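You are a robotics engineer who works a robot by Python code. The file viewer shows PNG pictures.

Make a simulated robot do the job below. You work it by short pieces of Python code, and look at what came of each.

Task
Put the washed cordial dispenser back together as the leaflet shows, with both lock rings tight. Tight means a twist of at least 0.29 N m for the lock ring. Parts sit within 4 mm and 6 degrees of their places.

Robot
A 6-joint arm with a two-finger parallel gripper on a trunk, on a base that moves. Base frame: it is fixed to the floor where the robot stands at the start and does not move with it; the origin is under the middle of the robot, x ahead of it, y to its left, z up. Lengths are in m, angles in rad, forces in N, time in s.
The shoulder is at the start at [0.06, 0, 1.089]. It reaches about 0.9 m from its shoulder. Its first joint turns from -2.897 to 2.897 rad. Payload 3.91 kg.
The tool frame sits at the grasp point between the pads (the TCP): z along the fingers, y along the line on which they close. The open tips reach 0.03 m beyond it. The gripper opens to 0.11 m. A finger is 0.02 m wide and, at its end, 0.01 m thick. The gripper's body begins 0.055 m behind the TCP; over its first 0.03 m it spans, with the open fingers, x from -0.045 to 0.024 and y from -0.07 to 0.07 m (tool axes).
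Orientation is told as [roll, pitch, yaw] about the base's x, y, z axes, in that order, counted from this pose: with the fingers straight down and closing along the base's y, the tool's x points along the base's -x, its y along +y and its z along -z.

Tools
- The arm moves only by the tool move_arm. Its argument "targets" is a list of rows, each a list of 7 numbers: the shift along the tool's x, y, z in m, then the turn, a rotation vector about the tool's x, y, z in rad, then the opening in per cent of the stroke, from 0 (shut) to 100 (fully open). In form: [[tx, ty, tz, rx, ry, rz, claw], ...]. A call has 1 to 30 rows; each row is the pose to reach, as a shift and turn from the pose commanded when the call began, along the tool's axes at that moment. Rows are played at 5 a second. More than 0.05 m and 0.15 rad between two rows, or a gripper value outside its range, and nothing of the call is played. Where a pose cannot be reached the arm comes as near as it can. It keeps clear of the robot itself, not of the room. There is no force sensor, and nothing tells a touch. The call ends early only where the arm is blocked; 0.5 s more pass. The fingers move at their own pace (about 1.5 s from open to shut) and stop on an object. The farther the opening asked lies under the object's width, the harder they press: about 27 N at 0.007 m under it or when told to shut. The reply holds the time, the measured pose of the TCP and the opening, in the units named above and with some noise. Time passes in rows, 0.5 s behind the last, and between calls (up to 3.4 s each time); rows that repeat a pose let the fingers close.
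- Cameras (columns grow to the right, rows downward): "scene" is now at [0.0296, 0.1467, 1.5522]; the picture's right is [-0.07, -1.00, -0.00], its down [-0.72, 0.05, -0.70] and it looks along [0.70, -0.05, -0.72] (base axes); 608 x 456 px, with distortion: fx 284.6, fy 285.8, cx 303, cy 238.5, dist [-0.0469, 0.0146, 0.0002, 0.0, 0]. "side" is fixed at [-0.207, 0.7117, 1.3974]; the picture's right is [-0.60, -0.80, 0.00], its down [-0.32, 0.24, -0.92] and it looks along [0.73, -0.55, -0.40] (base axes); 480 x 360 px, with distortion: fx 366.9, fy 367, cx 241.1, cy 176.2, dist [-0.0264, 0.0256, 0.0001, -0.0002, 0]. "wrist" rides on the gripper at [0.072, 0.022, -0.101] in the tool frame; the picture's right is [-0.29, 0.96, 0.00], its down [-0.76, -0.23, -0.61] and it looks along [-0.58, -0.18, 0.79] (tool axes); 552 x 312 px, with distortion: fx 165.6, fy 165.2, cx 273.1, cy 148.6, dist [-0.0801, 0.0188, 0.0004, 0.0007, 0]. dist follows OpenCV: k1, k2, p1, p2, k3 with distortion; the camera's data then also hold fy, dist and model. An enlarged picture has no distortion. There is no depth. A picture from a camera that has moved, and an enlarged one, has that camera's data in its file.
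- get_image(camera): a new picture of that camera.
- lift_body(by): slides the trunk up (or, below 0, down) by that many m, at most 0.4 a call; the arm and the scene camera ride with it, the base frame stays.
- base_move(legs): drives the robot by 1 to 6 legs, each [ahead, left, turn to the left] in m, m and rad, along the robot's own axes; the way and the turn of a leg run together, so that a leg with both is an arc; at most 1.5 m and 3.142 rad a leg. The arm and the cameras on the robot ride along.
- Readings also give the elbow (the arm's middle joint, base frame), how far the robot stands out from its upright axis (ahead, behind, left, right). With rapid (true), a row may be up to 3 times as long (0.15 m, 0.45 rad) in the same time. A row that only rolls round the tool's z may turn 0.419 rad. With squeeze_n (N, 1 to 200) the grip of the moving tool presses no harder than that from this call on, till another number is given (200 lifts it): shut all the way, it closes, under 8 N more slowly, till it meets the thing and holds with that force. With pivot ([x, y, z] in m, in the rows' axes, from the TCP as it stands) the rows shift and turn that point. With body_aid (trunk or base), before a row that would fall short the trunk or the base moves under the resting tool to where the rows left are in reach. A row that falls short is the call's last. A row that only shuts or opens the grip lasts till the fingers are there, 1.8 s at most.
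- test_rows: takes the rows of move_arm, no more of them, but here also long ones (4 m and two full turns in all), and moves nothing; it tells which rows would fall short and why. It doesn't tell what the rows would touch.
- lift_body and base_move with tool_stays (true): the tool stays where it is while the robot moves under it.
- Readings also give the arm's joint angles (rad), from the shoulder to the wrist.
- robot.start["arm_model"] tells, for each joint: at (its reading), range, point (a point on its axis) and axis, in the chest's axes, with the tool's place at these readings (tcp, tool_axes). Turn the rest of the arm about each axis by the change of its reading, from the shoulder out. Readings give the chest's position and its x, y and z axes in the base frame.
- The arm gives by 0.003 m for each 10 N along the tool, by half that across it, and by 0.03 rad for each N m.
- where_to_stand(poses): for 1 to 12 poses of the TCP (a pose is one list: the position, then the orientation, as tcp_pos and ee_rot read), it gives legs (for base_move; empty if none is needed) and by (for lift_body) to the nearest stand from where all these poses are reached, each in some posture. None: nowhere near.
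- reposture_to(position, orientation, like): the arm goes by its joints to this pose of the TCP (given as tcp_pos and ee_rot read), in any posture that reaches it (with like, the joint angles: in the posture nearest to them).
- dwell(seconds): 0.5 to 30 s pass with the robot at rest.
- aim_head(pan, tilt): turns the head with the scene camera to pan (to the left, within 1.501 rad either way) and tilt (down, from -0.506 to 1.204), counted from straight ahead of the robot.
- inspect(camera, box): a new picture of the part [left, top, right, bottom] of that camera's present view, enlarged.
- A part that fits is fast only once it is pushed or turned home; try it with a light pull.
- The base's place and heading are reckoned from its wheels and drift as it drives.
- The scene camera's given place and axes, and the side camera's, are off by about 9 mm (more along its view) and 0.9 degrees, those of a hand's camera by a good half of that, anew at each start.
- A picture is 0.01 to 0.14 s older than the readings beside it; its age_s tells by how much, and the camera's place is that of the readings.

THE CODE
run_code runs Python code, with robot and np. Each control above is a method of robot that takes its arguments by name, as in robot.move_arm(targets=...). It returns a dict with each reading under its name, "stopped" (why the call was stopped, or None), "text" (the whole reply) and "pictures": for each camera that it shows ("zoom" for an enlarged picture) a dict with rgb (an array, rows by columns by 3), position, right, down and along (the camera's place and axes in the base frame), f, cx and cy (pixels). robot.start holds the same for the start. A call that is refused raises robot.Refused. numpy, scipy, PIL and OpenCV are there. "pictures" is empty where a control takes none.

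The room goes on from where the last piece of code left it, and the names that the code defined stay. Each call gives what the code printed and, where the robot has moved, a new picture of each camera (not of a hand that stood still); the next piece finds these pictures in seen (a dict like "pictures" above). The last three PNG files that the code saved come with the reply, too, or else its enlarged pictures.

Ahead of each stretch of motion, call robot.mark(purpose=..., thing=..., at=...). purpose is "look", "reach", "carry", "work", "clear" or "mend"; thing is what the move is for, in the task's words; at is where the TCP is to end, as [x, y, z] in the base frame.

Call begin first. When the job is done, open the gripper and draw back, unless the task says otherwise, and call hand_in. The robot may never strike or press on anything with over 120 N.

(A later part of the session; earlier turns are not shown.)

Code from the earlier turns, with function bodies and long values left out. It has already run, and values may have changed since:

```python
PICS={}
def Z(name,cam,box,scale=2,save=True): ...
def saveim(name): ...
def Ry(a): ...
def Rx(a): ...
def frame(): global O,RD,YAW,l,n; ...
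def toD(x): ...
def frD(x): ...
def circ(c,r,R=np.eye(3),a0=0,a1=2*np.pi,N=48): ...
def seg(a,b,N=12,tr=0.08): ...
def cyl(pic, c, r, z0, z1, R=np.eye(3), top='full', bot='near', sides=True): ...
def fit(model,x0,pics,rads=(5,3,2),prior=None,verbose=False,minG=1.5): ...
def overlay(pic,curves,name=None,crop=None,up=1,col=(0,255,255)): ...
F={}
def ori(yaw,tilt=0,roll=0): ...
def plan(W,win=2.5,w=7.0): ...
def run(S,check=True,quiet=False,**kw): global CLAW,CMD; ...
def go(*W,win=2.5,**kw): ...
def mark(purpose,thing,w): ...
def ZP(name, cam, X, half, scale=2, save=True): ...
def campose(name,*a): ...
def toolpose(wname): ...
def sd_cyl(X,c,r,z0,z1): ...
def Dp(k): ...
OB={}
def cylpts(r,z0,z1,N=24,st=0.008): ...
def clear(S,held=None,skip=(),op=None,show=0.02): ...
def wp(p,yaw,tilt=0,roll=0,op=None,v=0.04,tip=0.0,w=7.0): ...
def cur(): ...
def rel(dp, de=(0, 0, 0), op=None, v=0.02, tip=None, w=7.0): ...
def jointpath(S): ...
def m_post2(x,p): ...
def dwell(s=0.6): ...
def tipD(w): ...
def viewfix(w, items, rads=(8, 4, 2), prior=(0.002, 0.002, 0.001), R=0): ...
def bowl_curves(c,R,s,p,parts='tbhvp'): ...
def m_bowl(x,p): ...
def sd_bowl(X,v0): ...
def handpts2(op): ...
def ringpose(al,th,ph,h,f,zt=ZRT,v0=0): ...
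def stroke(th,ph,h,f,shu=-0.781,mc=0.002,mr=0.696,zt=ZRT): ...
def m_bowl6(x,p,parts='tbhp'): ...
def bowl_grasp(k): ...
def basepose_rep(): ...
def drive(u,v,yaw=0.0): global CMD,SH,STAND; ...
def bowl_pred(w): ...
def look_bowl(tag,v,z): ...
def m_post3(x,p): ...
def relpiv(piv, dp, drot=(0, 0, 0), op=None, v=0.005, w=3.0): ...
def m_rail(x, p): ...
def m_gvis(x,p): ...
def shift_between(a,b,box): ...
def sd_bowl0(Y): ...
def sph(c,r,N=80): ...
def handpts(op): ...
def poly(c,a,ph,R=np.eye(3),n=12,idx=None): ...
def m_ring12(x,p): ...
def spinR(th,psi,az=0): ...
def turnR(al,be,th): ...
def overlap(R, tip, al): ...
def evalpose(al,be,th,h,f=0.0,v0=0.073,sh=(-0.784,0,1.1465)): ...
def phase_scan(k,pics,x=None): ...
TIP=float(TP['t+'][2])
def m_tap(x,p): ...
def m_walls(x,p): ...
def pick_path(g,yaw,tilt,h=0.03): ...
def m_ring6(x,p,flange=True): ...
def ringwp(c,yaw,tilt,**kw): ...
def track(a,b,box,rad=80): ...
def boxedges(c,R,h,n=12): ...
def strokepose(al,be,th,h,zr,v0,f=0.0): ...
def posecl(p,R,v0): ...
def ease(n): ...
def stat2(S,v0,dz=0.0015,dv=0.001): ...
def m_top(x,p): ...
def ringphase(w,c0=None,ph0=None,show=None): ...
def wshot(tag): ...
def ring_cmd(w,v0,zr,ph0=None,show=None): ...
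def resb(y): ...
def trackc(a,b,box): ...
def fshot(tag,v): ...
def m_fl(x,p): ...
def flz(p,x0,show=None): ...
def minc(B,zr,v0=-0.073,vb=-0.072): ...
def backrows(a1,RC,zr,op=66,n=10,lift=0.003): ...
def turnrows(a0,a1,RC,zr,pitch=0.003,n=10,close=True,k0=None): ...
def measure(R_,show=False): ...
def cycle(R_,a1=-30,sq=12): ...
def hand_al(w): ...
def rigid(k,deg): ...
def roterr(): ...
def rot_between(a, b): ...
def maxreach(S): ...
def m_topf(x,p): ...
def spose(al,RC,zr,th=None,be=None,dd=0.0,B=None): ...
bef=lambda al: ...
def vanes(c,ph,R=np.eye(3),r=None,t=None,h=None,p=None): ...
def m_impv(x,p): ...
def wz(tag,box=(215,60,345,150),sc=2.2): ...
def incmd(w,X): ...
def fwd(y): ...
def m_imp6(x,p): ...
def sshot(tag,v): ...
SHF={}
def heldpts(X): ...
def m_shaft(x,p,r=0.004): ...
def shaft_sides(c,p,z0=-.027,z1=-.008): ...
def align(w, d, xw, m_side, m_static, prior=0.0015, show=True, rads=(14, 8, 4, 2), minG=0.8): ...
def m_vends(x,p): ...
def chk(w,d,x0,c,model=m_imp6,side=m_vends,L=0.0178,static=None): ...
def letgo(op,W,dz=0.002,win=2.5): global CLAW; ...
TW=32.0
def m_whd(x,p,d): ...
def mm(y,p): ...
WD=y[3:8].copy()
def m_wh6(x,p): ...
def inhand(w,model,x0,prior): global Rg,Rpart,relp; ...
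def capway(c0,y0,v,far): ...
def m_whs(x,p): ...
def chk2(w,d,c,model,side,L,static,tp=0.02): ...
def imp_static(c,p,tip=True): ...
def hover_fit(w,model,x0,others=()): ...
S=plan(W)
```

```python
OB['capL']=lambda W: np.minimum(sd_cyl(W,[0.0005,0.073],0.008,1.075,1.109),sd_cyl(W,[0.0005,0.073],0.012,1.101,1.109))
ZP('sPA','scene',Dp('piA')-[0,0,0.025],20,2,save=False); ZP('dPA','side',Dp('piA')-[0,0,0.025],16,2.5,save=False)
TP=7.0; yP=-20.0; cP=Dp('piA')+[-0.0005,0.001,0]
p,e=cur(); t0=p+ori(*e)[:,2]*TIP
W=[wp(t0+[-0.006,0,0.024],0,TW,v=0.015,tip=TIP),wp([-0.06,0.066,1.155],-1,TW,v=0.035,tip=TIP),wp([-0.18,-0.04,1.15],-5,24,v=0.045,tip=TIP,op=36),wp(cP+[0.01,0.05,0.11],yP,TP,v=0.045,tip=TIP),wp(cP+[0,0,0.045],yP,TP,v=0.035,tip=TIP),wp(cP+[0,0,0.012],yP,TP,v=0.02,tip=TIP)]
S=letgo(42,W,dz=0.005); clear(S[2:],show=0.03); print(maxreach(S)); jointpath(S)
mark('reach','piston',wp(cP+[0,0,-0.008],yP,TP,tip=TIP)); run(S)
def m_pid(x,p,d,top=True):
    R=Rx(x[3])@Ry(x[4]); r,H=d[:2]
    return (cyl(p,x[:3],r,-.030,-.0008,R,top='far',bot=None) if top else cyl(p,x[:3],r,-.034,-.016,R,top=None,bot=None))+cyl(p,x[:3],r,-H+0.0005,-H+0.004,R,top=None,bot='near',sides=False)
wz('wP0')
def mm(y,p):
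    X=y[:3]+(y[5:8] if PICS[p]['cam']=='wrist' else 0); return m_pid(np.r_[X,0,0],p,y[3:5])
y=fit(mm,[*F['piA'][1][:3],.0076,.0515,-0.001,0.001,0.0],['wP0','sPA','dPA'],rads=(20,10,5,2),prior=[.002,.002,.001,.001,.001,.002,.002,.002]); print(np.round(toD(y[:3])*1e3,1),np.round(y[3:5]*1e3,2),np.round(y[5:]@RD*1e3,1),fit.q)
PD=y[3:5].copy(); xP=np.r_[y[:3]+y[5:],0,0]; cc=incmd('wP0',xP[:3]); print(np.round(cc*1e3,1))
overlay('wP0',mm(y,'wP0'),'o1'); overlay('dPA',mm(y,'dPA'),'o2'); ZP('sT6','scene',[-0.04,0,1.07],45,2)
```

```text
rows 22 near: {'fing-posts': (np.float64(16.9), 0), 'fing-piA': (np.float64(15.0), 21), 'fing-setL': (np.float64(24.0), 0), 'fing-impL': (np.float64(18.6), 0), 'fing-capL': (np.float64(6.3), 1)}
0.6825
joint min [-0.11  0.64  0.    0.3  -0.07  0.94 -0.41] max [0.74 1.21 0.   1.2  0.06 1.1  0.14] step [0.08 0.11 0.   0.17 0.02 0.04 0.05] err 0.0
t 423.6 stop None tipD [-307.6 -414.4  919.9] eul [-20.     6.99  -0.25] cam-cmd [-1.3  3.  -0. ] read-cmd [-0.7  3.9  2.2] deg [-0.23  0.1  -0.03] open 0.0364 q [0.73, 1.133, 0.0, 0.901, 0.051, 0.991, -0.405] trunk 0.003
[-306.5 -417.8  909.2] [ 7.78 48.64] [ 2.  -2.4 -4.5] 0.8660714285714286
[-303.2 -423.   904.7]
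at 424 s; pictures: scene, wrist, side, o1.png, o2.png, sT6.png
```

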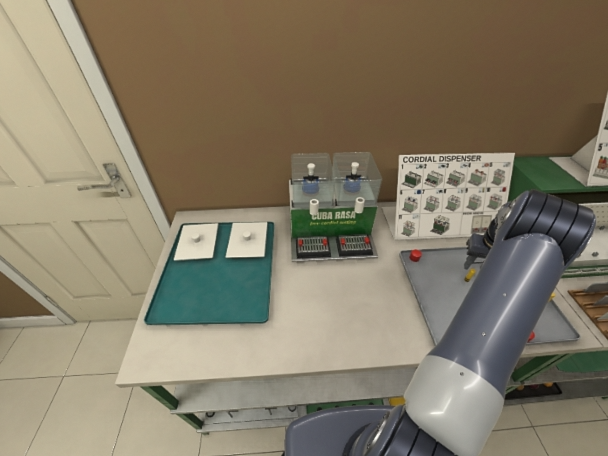

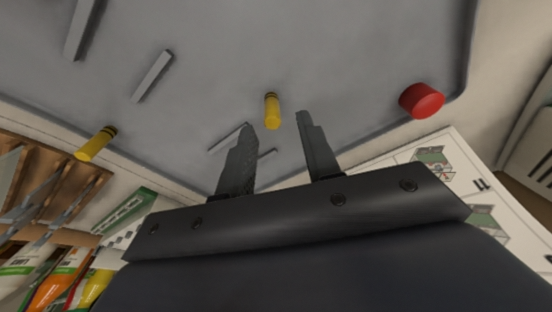

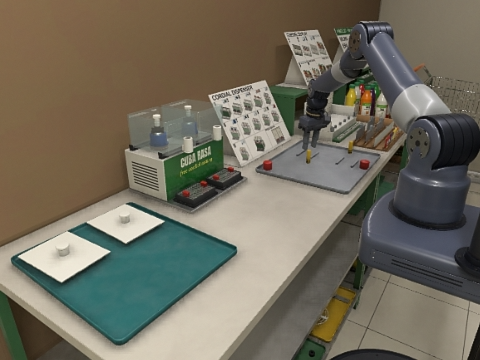

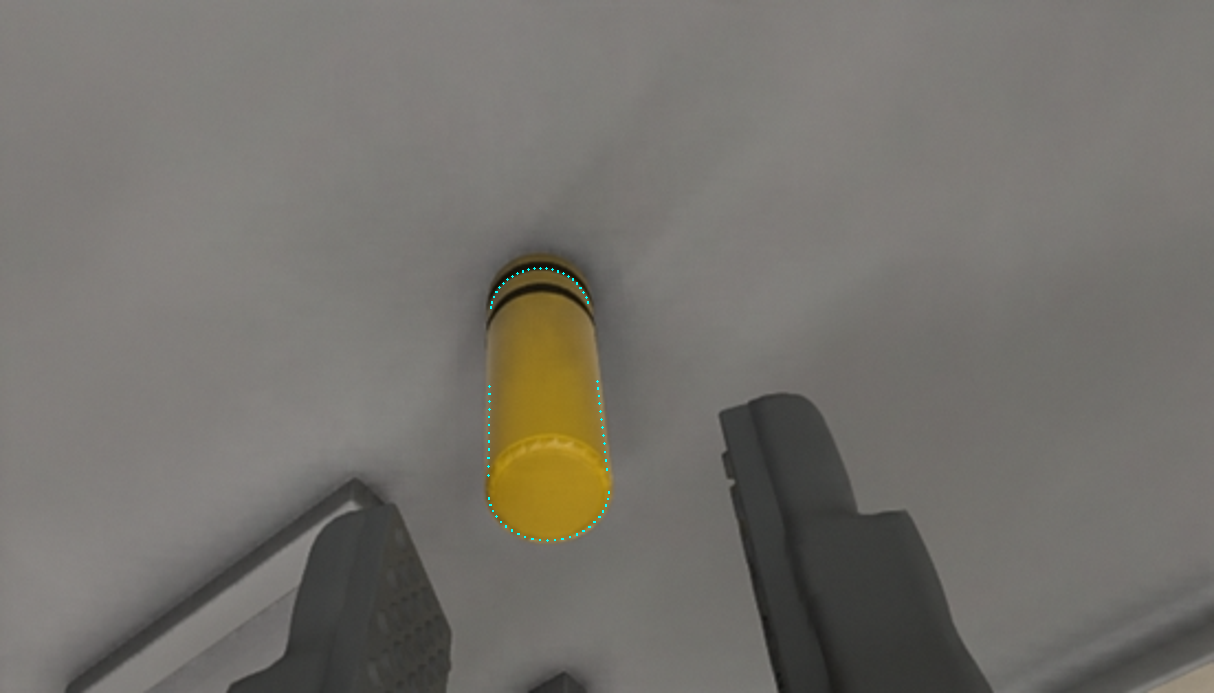

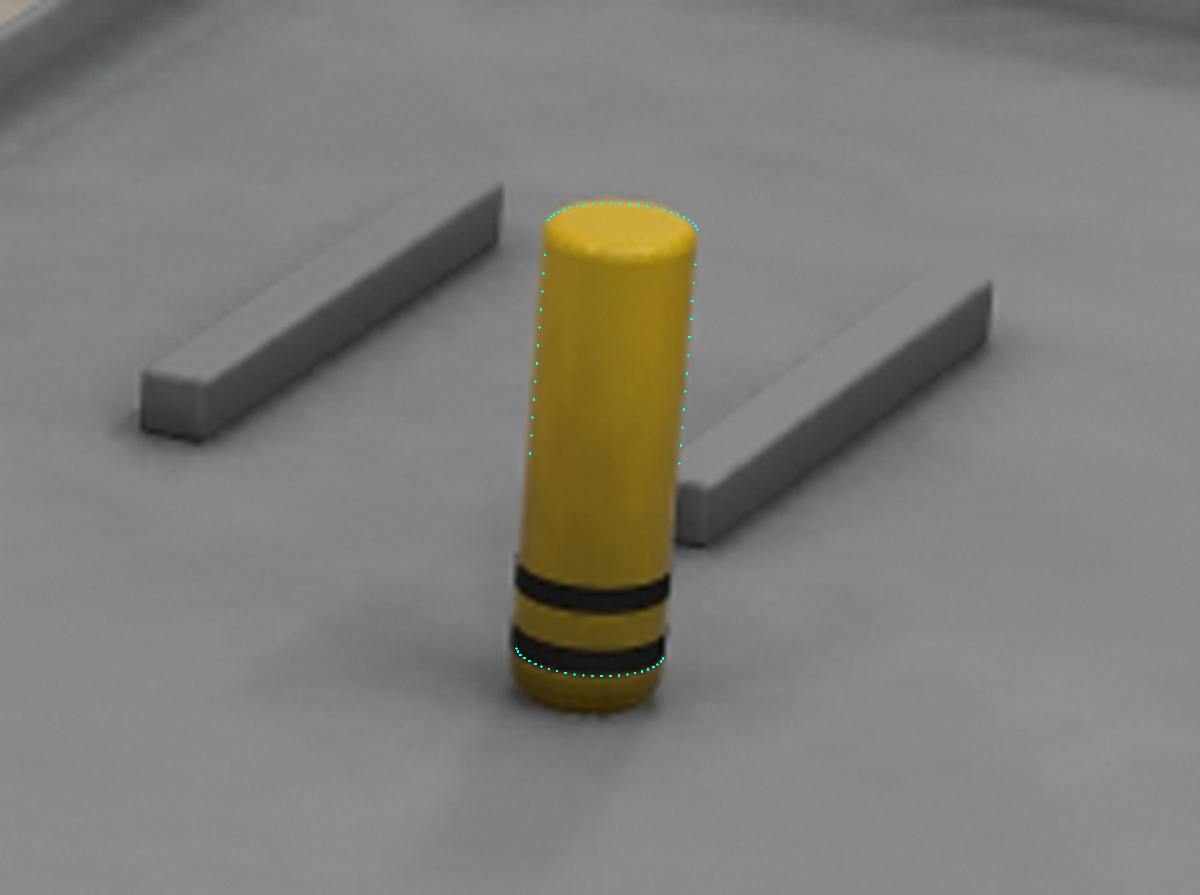

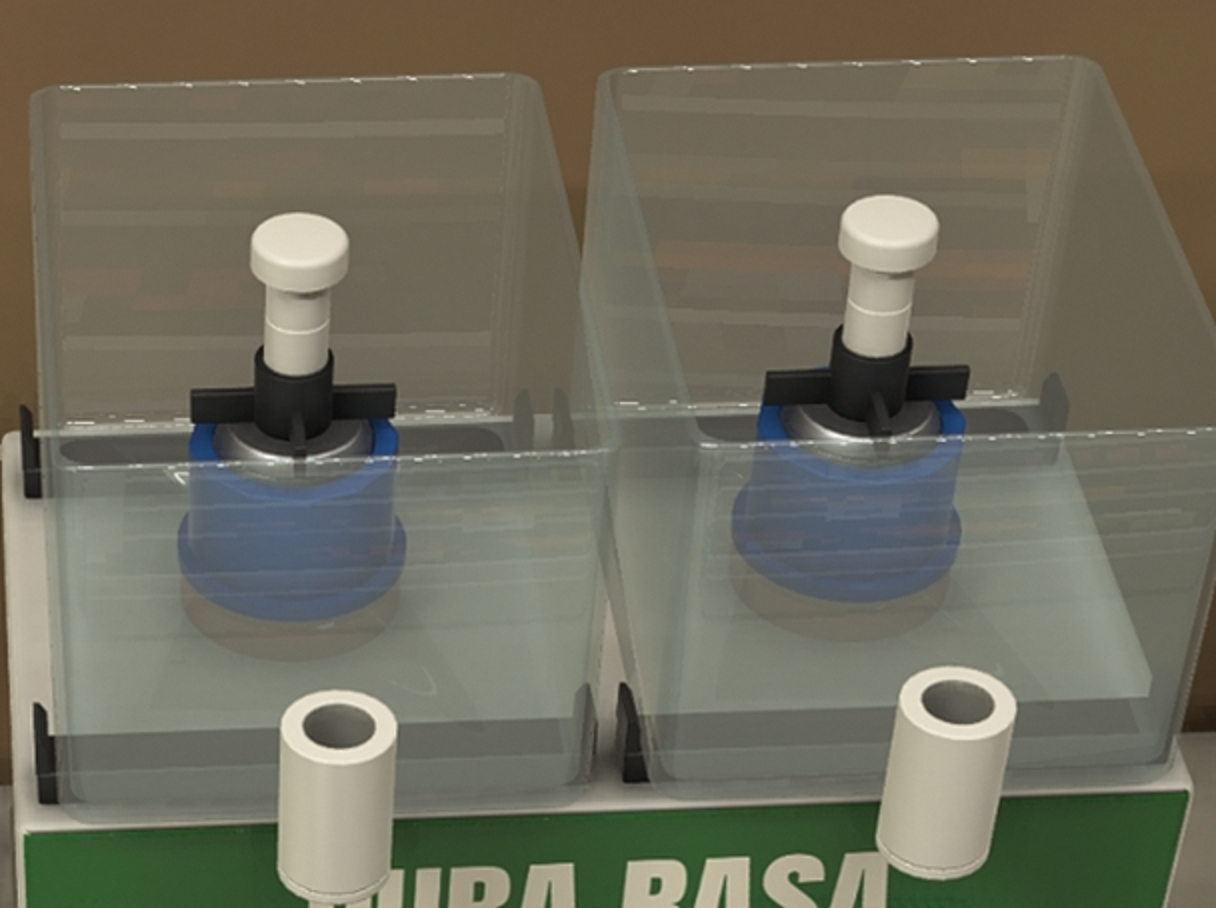

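```python
def m_pid(x,p,d,top=True):
    R=Rx(x[3])@Ry(x[4]); r,z1,z2=d[:3]
    return (cyl(p,x[:3],r,-.034,-.0008,R,top='far',bot=None) if top else cyl(p,x[:3],r,-.035,-.016,R,top=None,bot=None))+cyl(p,x[:3],r+.0002,-z2,-z1,R,top='near',bot='near',sides=False)
def mm(y,p):
    X=y[:3]+(y[6:9] if PICS[p]['cam']=='wrist' else 0); return m_pid(np.r_[X,0,0],p,y[3:6])
x0=np.r_[y[:3],.0078,.037,.047,RD@np.array([-0.0008,-0.0012,0.0])]
y=fit(mm,x0,['wP0','sPA','dPA'],rads=(5,3,2),prior=[.002,.002,.001,.001,.001,.001,.002,.002,.0001]); print(np.round(toD(y[:3])*1e3,1),np.round(y[3:6]*1e3,2),np.round(y[6:]@RD*1e3,1),fit.q)
PD=y[3:6].copy(); xP=np.r_[y[:3]+y[6:],0,0]; cc=incmd('wP0',xP[:3]); print(np.round(cc*1e3,1), np.round((cur()[0]+ori(*cur()[1])[:,2]*TIP)*1e3,1))
def m_pi6(x,p): return m_pid(x,p,PD)
def m_pis(x,p): return m_pid(x,p,PD,False)
overlay('wP0',mm(y,'wP0'),'o1'); overlay('dPA',mm(y,'dPA'),'o2')
ZP('dP0','side',Dp('piA'),16,2.5,save=False); pT,RT=toolpose('wP0')
pads=[pT+seg(np.array([-.0097,s*0.0182,TIP]),np.array([.0097,s*0.0182,TIP]),12,0)@RT.T for s in (1,-1)]; overlay('dP0',pads+mm(y,'dP0'),'o3')
```

```text
[-306.5 -417.8  909.2] [ 7.73 38.31 48.06] [-0.3 -0.7 -0.9] 0.9191919191919192
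[-305.4 -421.4  908.3] [-306.2 -417.3  919.9]
at 424 s; pictures: o1.png, o2.png, o3.png
```

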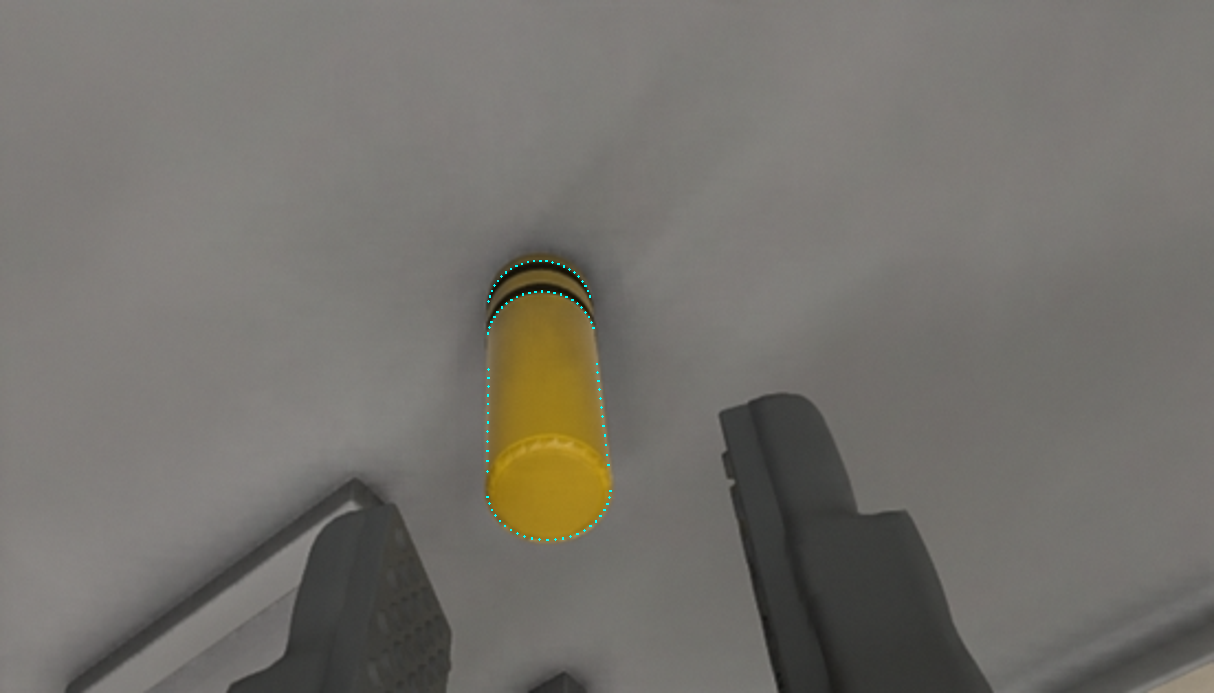

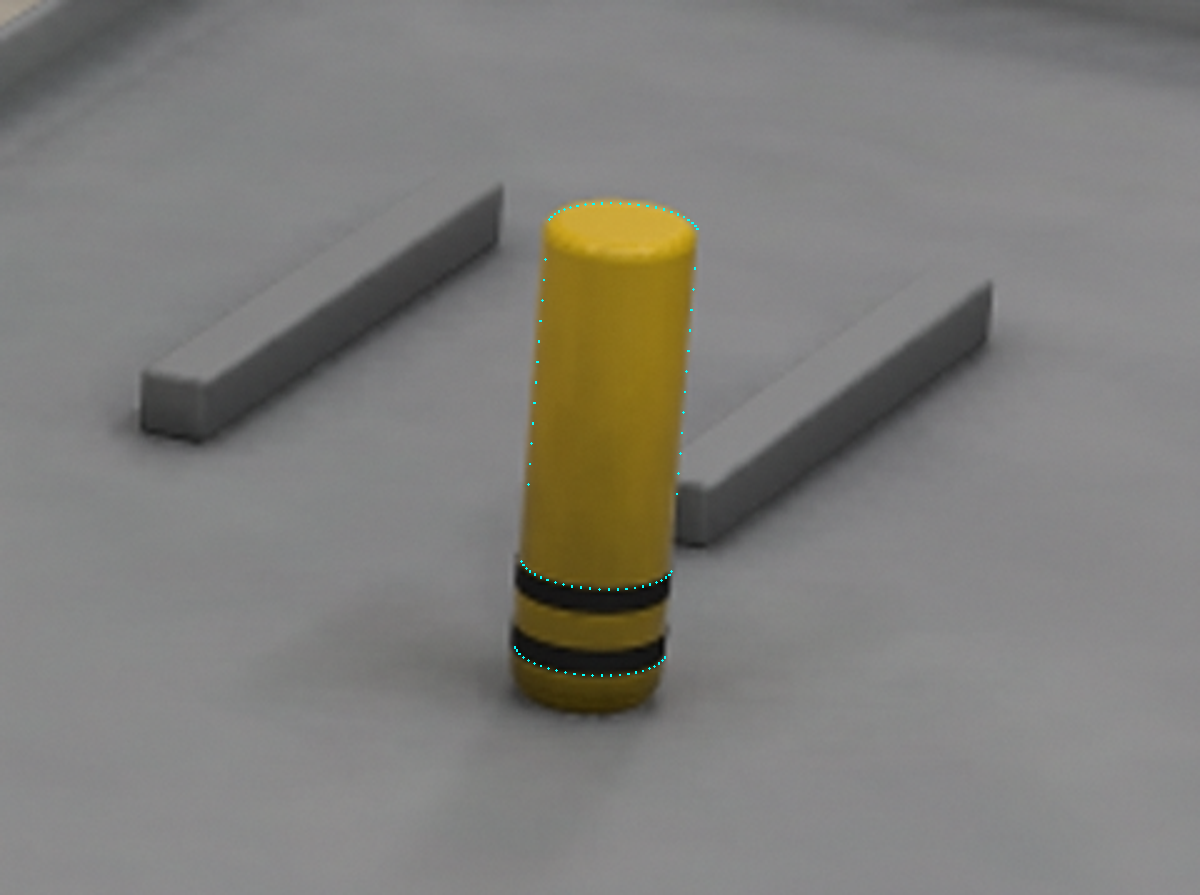

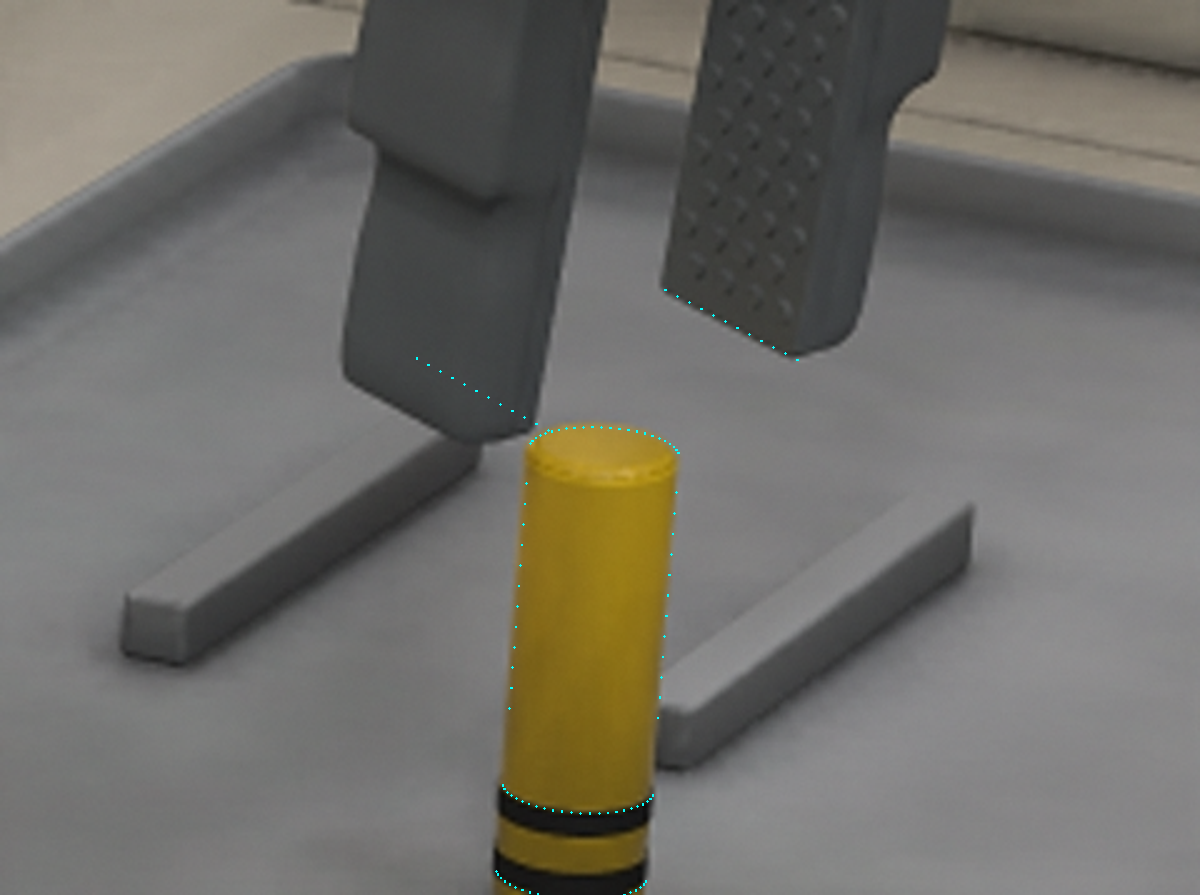

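```python
S=plan([rel([1.0,-3.5,-9],v=0.01,op=30),rel([1.0,-3.5,-19.4],v=0.01)]); clear(S,skip=('piA',),show=0.02)
run(S+[(S[-1][0],0.)],squeeze_n=27)
wz('wP1'); ZP('dP1','side',Dp('piA')-[0,0,0.025],16,2.5,save=False)
x=inhand('wP1',m_pi6,xP,[.002,.002,.0003,.02,.02]); overlay('dP1',mm(y,'dP1'),'o2')
```

```text
rows 5 near: {}
t 425.3 stop None tipD [-305.6 -419.8  900.4] eul [-20.12   6.96  -0.16] cam-cmd [-0.3  1.1 -0.1] read-cmd [-0.6  0.7 -0. ] deg [-0.14  0.1  -0.14] open 0.015 q [0.737, 1.178, 0.0, 0.871, 0.052, 0.977, -0.414] trunk 0.003
[-306.4 -419.7  908.4] tilt [ 1.4 -2.5] q 0.66 relp [-0.2 -0.2 18.6] tip depth 8.0
at 425 s; pictures: scene, wrist, side, o1.png, o2.png
```

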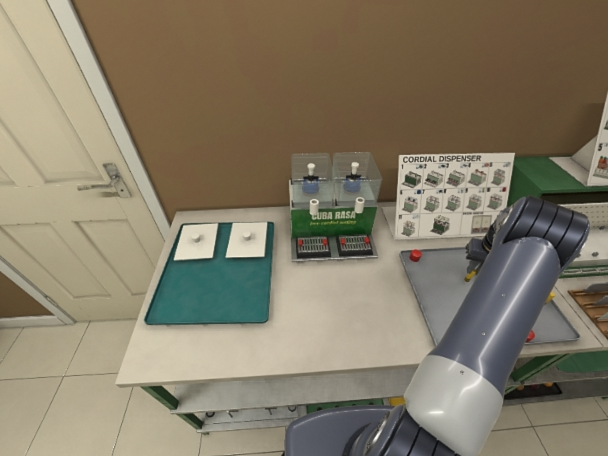

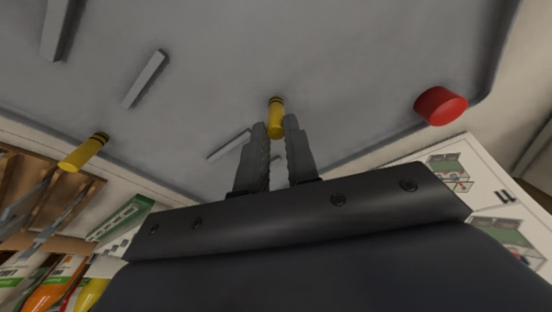

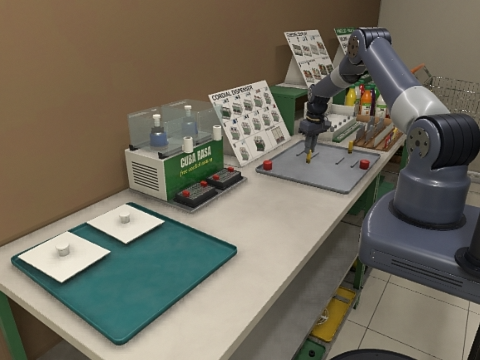

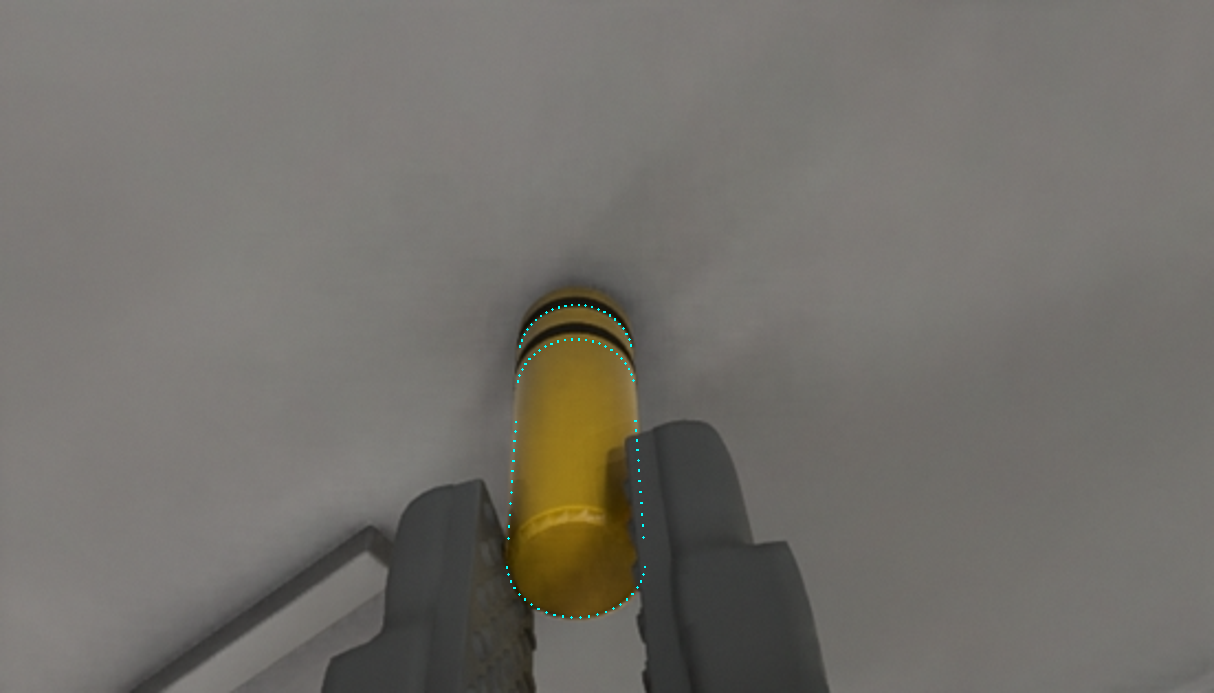

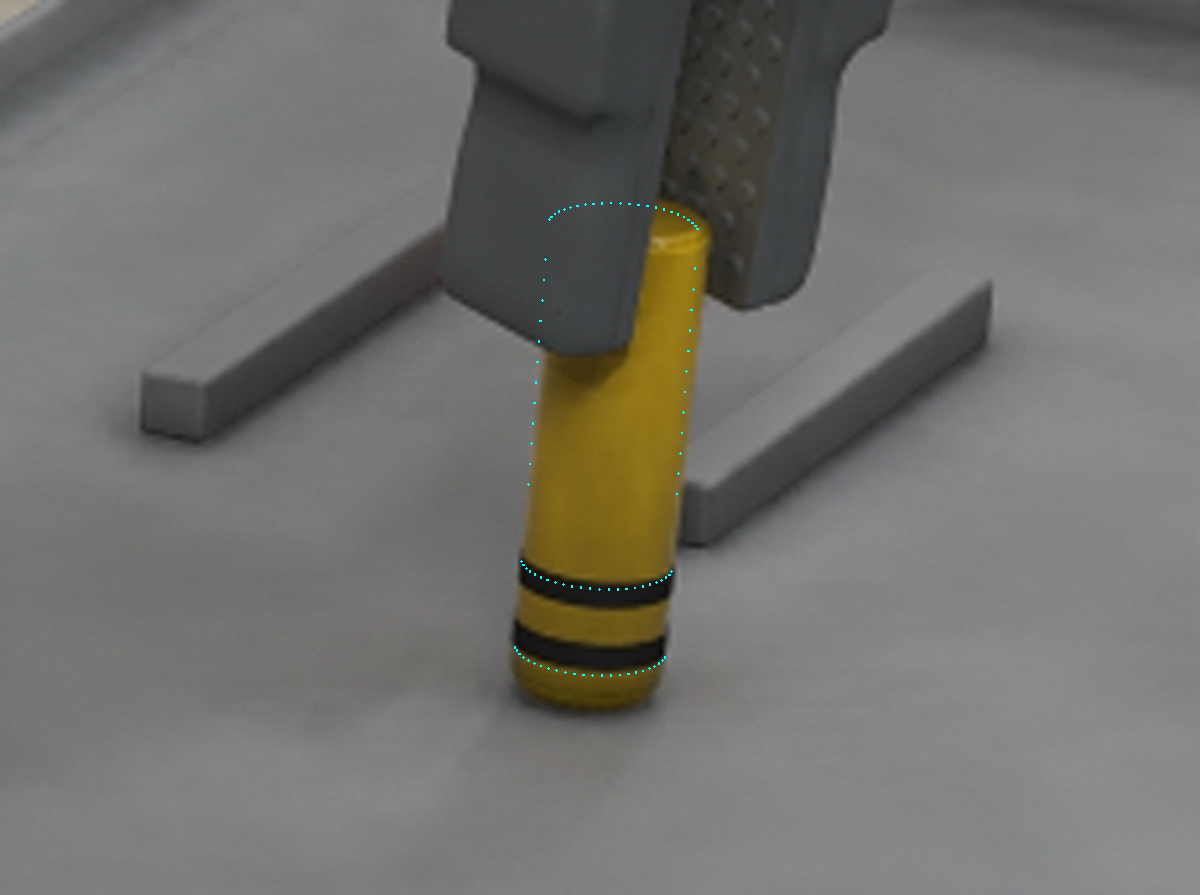

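```python
TAP={}
for k,v in (('R',-0.0716),('L',0.073)):
    ZP('tpd'+k,'side',[-0.125,v,1.05],14,2.5,save=False); ZP('tps'+k,'scene',[-0.125,v,1.05],20,2,save=False)
    x=fit(m_tap,[*frD(np.array([-0.1252,v,1.0578])),.0135,.0081],['tpd'+k,'tps'+k],rads=(10,5,3),prior=[.002,.002,.002,.001,.001]); TAP[k]=x; print(k,np.round(toD(x[:3])*1e3,2),np.round(x[3:]*1e3,2),fit.q)
overlay('tpdR',m_tap(TAP['R'],'tpdR'),'o1')
OB.pop('piA',None); Rpart=toolpose('wP1')[1].T; relp=np.array([-0.0003,0,0.0182]); held=heldpts(cylpts(.0078,-.052,0))
p,e=cur(); c0=p+ori(*e)@relp; tR=toD(TAP['R'][:3])
W=[ringwp(c0+[0,0,0.05],yP,TP,v=0.025),ringwp(c0+[0.02,0.06,0.125],-16,TP,v=0.045),ringwp(tR+[-0.055,-0.075,0.072],-3,TP,v=0.045),ringwp(tR+[-0.008,-0.008,0.072],0,TP,v=0.03),ringwp(tR+[-0.001,-0.001,0.066],0,TP,v=0.012),ringwp(tR+[-0.001,-0.001,0.0575],0,TP,v=0.006)]
S=plan(W); clear(S,held=held,op=0.016,show=0.025); print(maxreach(S)); jointpath(S)
```

```text
R [-124.59  -71.64 1057.5 ] [13.54  8.32] 0.8934426229508197
L [-125.15   72.77 1057.48] [13.54  8.32] 0.889344262295082
rows 18 near: {'fing-setR': (np.float64(10.4), 17), 'held-table': (np.float64(2.7), 0), 'held-setR': (np.float64(4.2), 17)}
0.6637
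joint min [ 0.11  0.86  0.    0.5   0.01  0.98 -0.42] max [ 0.74  1.18  0.    0.94  0.06  1.49 -0.11] step [0.07 0.07 0.   0.08 0.   0.05 0.03] err 0.0
at 425 s; pictures: o1.png
```

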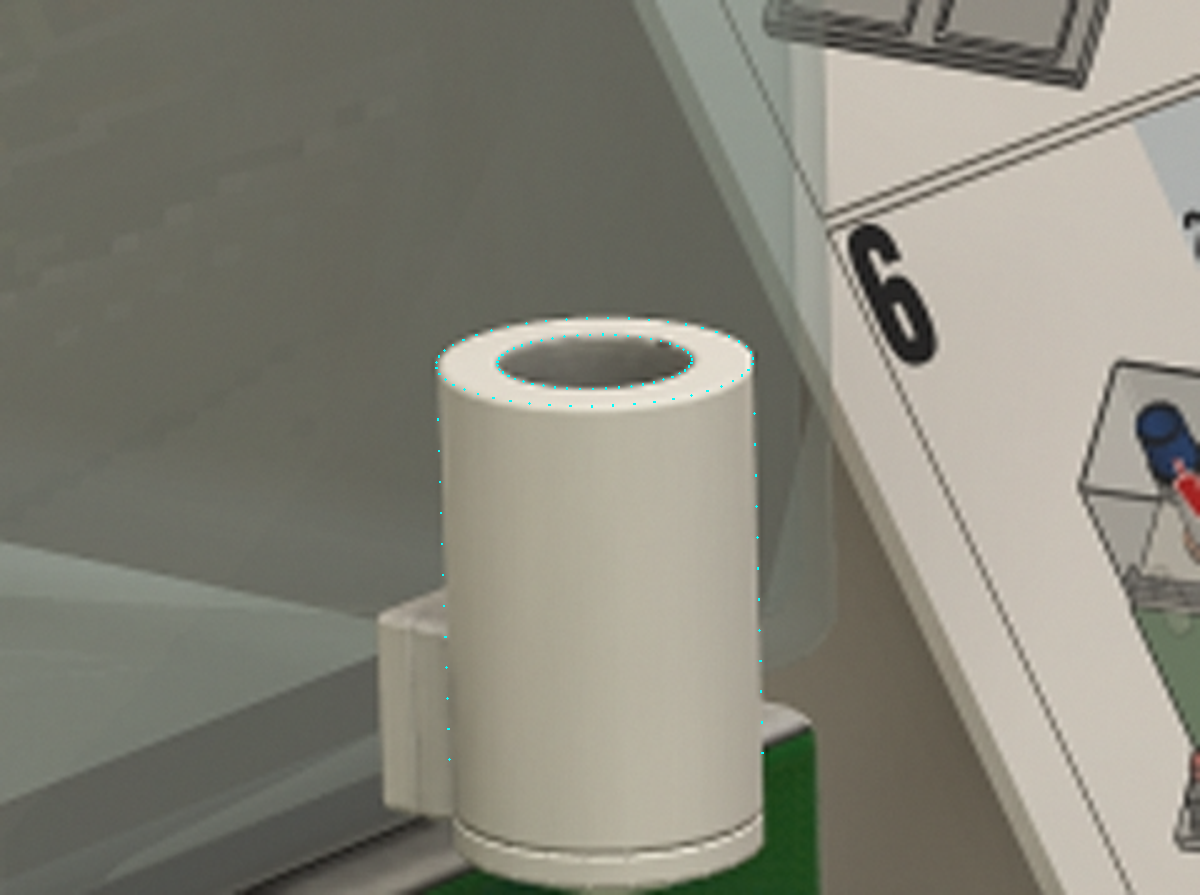

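```python
mark('carry','piston',ringwp(tR+[0,0,0.010],0,TP))
run(S); wz('wP2'); ZP('dP2','side',[-0.125,-0.072,1.078],16,2.5,save=False); ZP('sP2','scene',[-0.125,-0.072,1.078],22,2,save=False)
def tap_static(k): return lambda p:cyl(p,TAP[k][:3],.01354,-.02,0,top='near',bot=None)+[circ(TAP[k][:3],.00835,a0=np.arctan2(*(campose(p)[0]-TAP[k][:3])[1::-1])-1.3,a1=np.arctan2(*(campose(p)[0]-TAP[k][:3])[1::-1])+1.3,N=24)]
def m_piw(x,p):
    R=Rx(x[3])@Ry(x[4]); r,z1,z2=PD
    return cyl(p,x[:3],r,-.036,-.018,R,top=None,bot=None)+cyl(p,x[:3],r,-.034,-.0008,R,top='far',bot=None,sides=False)+cyl(p,x[:3],r+.0002,-z2,-z1,R,top='near',bot='near',sides=False)
x,o=chk2('wP2',['dP2'],TAP['R'][:3],m_piw,m_pis,0.052,tap_static('R')); saveim('sP2')
```

```text
t 429.3 stop None tipD [-125.9  -71.7 1105.6] eul [-0.2   7.21  0.15] cam-cmd [-1.2  0.8 -0.4] read-cmd [-1.4 -0.7 -0.4] deg [ 0.15 -0.21 -0.18] open 0.0146 q [0.117, 1.025, 0.0, 0.529, 0.016, 1.463, -0.115] trunk 0.003
in hand [ 2.52  0.37 -3.18] tilt [ 2.4 -2.2] 0.86
pose error [-0.15 -0.55  0.  ] part [ 2.02 -0.41 -2.12] tilt [ 2.7 -0.9] q 0.85
bottom - target [-2.31  1.71  5.25]
at 429 s; pictures: scene, wrist, side, o1.png, o2.png, sP2.png
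```

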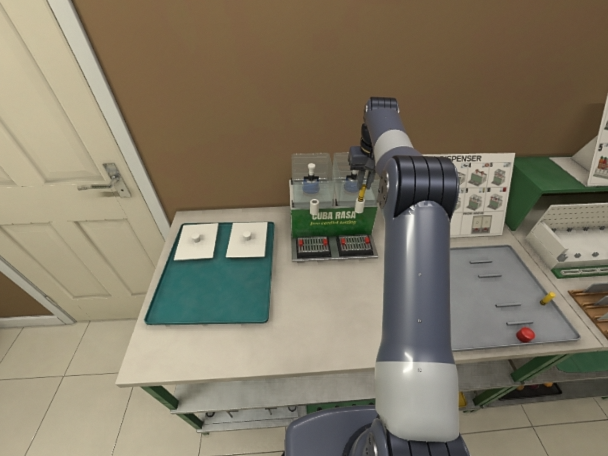

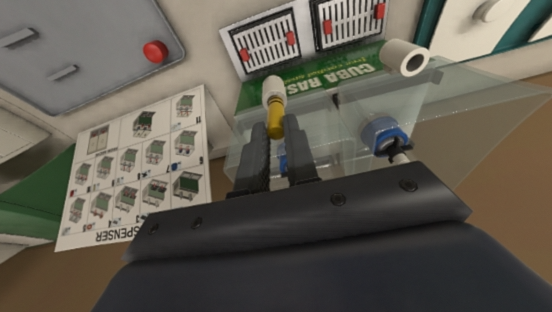

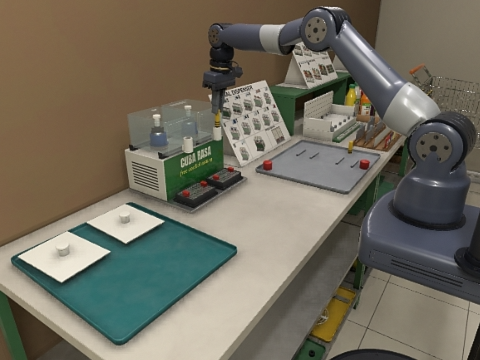

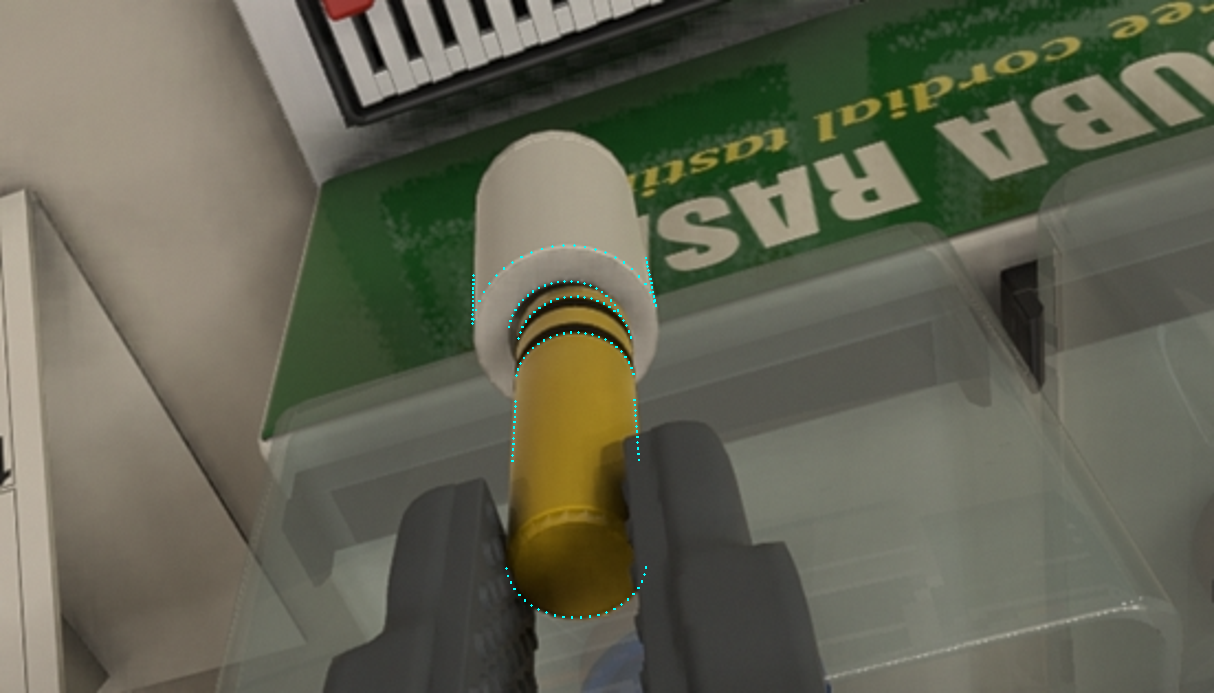

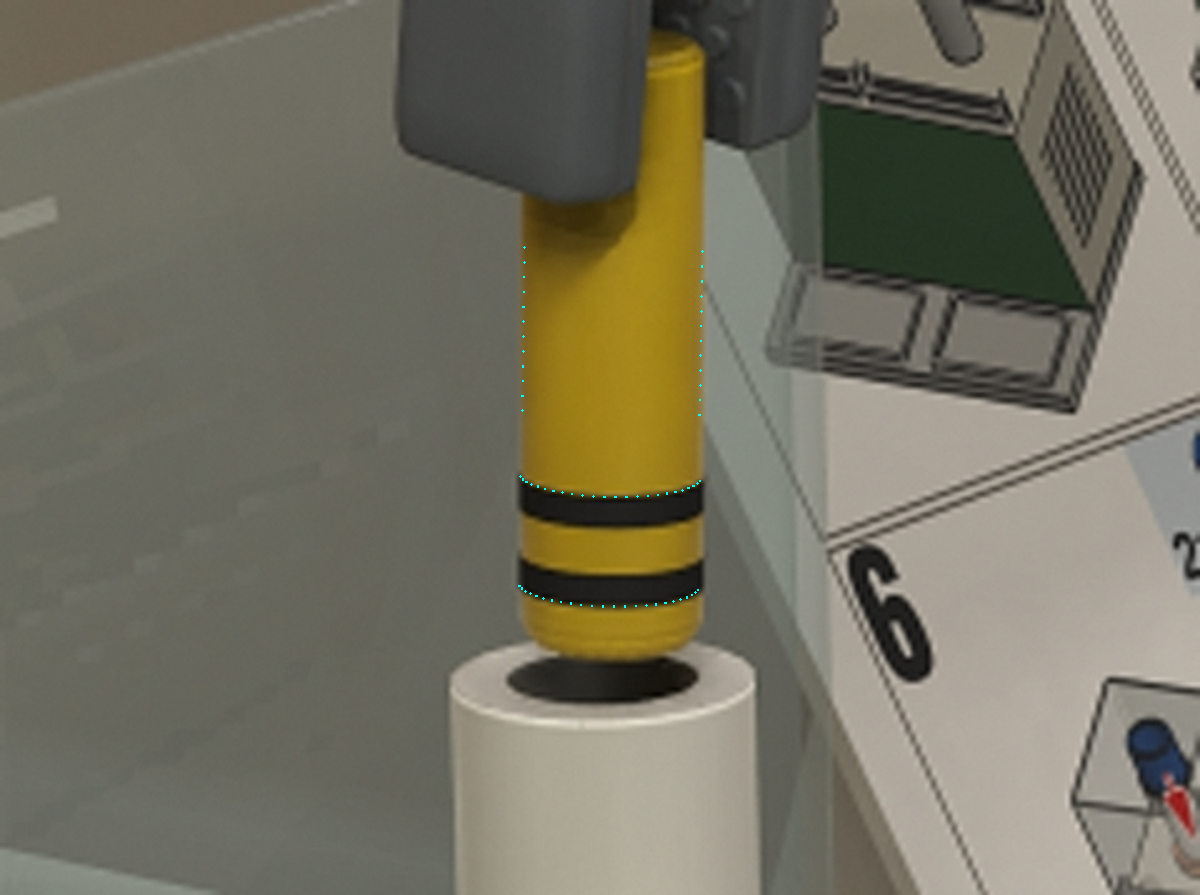

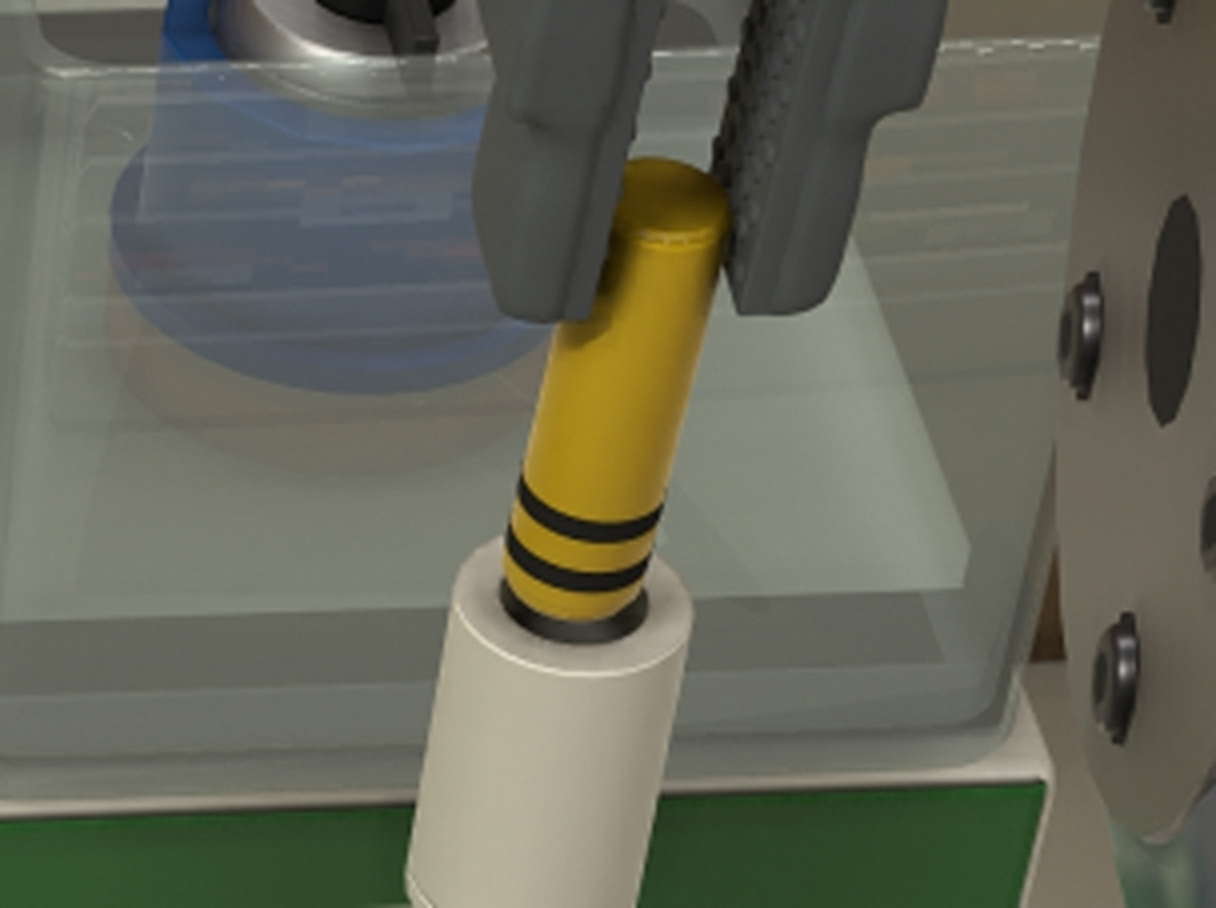

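```python
def chk3(pics,x0,c,models,static,L,tp=0.05,show=(0,1,2)):
    def mm(y,p):
        i=pics.index(p); cam=PICS[p]['cam']; s=y[5:8] if cam=='wrist' else y[8:11] if cam=='scene' else np.zeros(3)
        xx=y[:5].copy(); return [cv+s for cv in models[i](xx,p)+(static(p) if cam!='side' else [])]
    y=fit(mm,np.r_[x0[:5],np.zeros(6)],pics,rads=(14,8,4,2),prior=[.003]*3+[tp]*2+[.0007]*6,minG=0.8)
    print('top',np.round(toD(y[:3])*1e3,1),'tilt',np.round(np.degrees(RD.T@[y[3],y[4],0])[:2],2),'shifts',np.round(y[5:8]@RD*1e3,1),np.round(y[8:]@RD*1e3,1),'q',round(fit.q,2))
    for i in show: overlay(pics[i],mm(y,pics[i]),'o%d'%(i+1))
    bot=y[:3]+Rx(y[3])@Ry(y[4])@[0,0,-L]; o=(bot-c)@RD*1e3; print('bottom - target',np.round(o,2)); return y[:5],o
x,o=chk3(['wP2','dP2','sP2'],x,TAP['R'][:3],[m_piw,m_pis,m_piw],tap_static('R'),0.052,show=(0,2))
```

```text
top [-127.7  -72.1 1114.7] tilt [ 2.45 -0.64] shifts [ 0.3  0.5 -0.1] [0.  0.1 0.3] q 0.84
bottom - target [-2.49  1.77  5.3 ]
at 429 s; pictures: o1.png, o3.png
```

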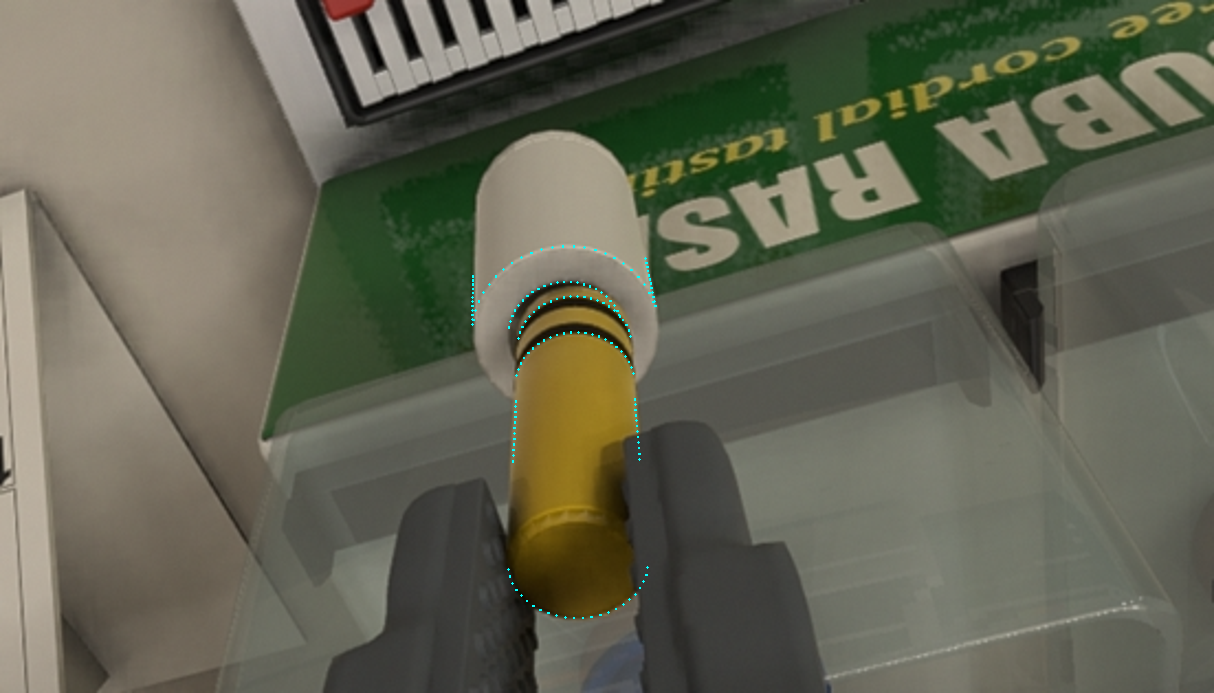

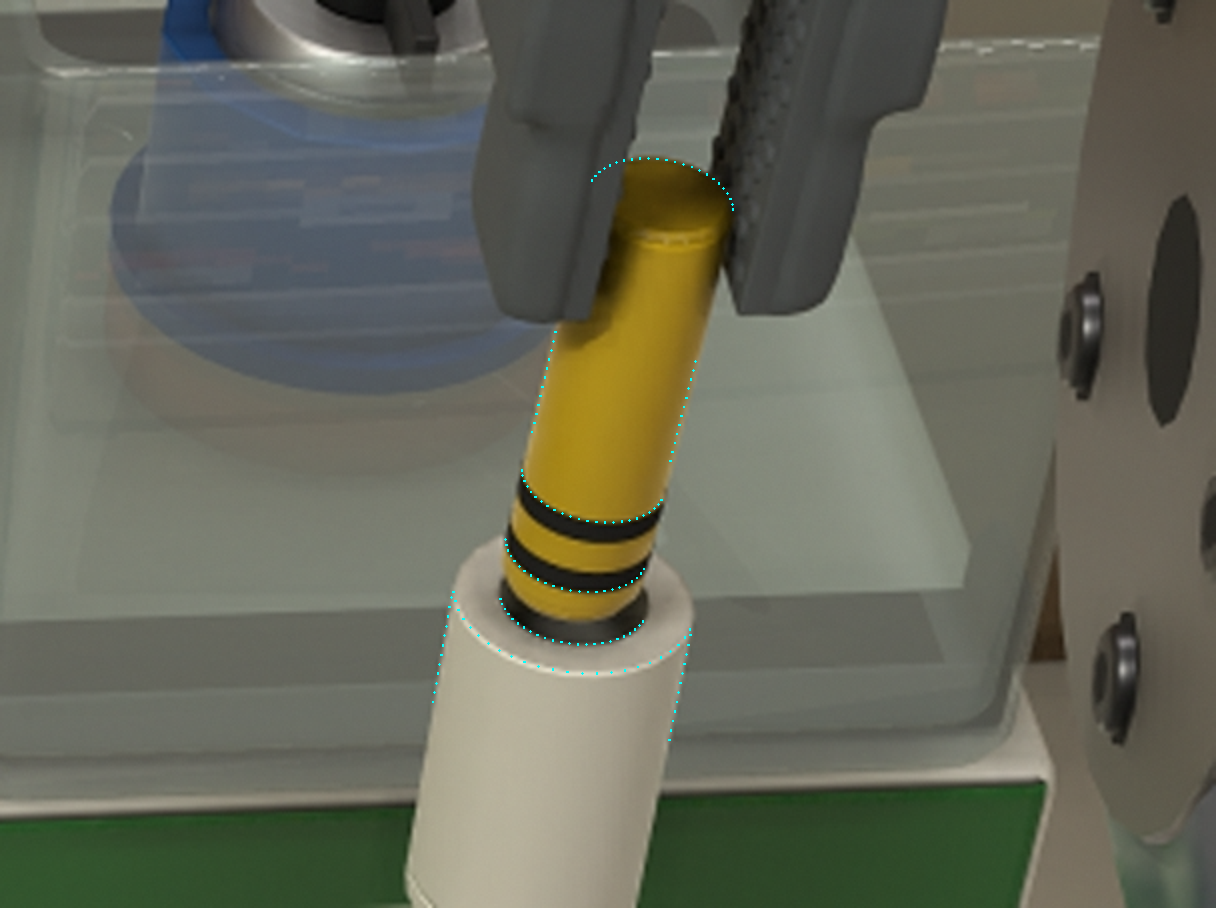

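```python
piv=tR+o*1e-3; dr=(0,0.6,-2.2)
go(relpiv(piv,[2.4,-1.8,-3.0],dr,v=0.0025,w=1.2),relpiv(piv,[2.4,-1.8,-13],dr,v=0.003))
def tapshots(t,v,z=1.078): wz('w'+t); ZP('d'+t,'side',[-0.125,v,z],16,2.5,save=False); ZP('s'+t,'scene',[-0.125,v,z],22,2,save=False); return ['w'+t,'d'+t,'s'+t]
pp=tapshots('P3',-0.072); saveim('wP3'); saveim('dP3'); saveim('sP3')
```

```text
t 431.1 stop None tipD [-122.1  -71.1 1093.5] eul [ 0.23  6.28 -2.48] cam-cmd [-0.   1.8  0.4] read-cmd [-0.6  1.3  1.4] deg [-0.26  0.11 -0.07] open 0.0146 q [0.099, 1.056, 0.0, 0.51, -0.031, 1.461, -0.098] trunk 0.003
at 431 s; pictures: scene, wrist, side, wP3.png, dP3.png, sP3.png
```

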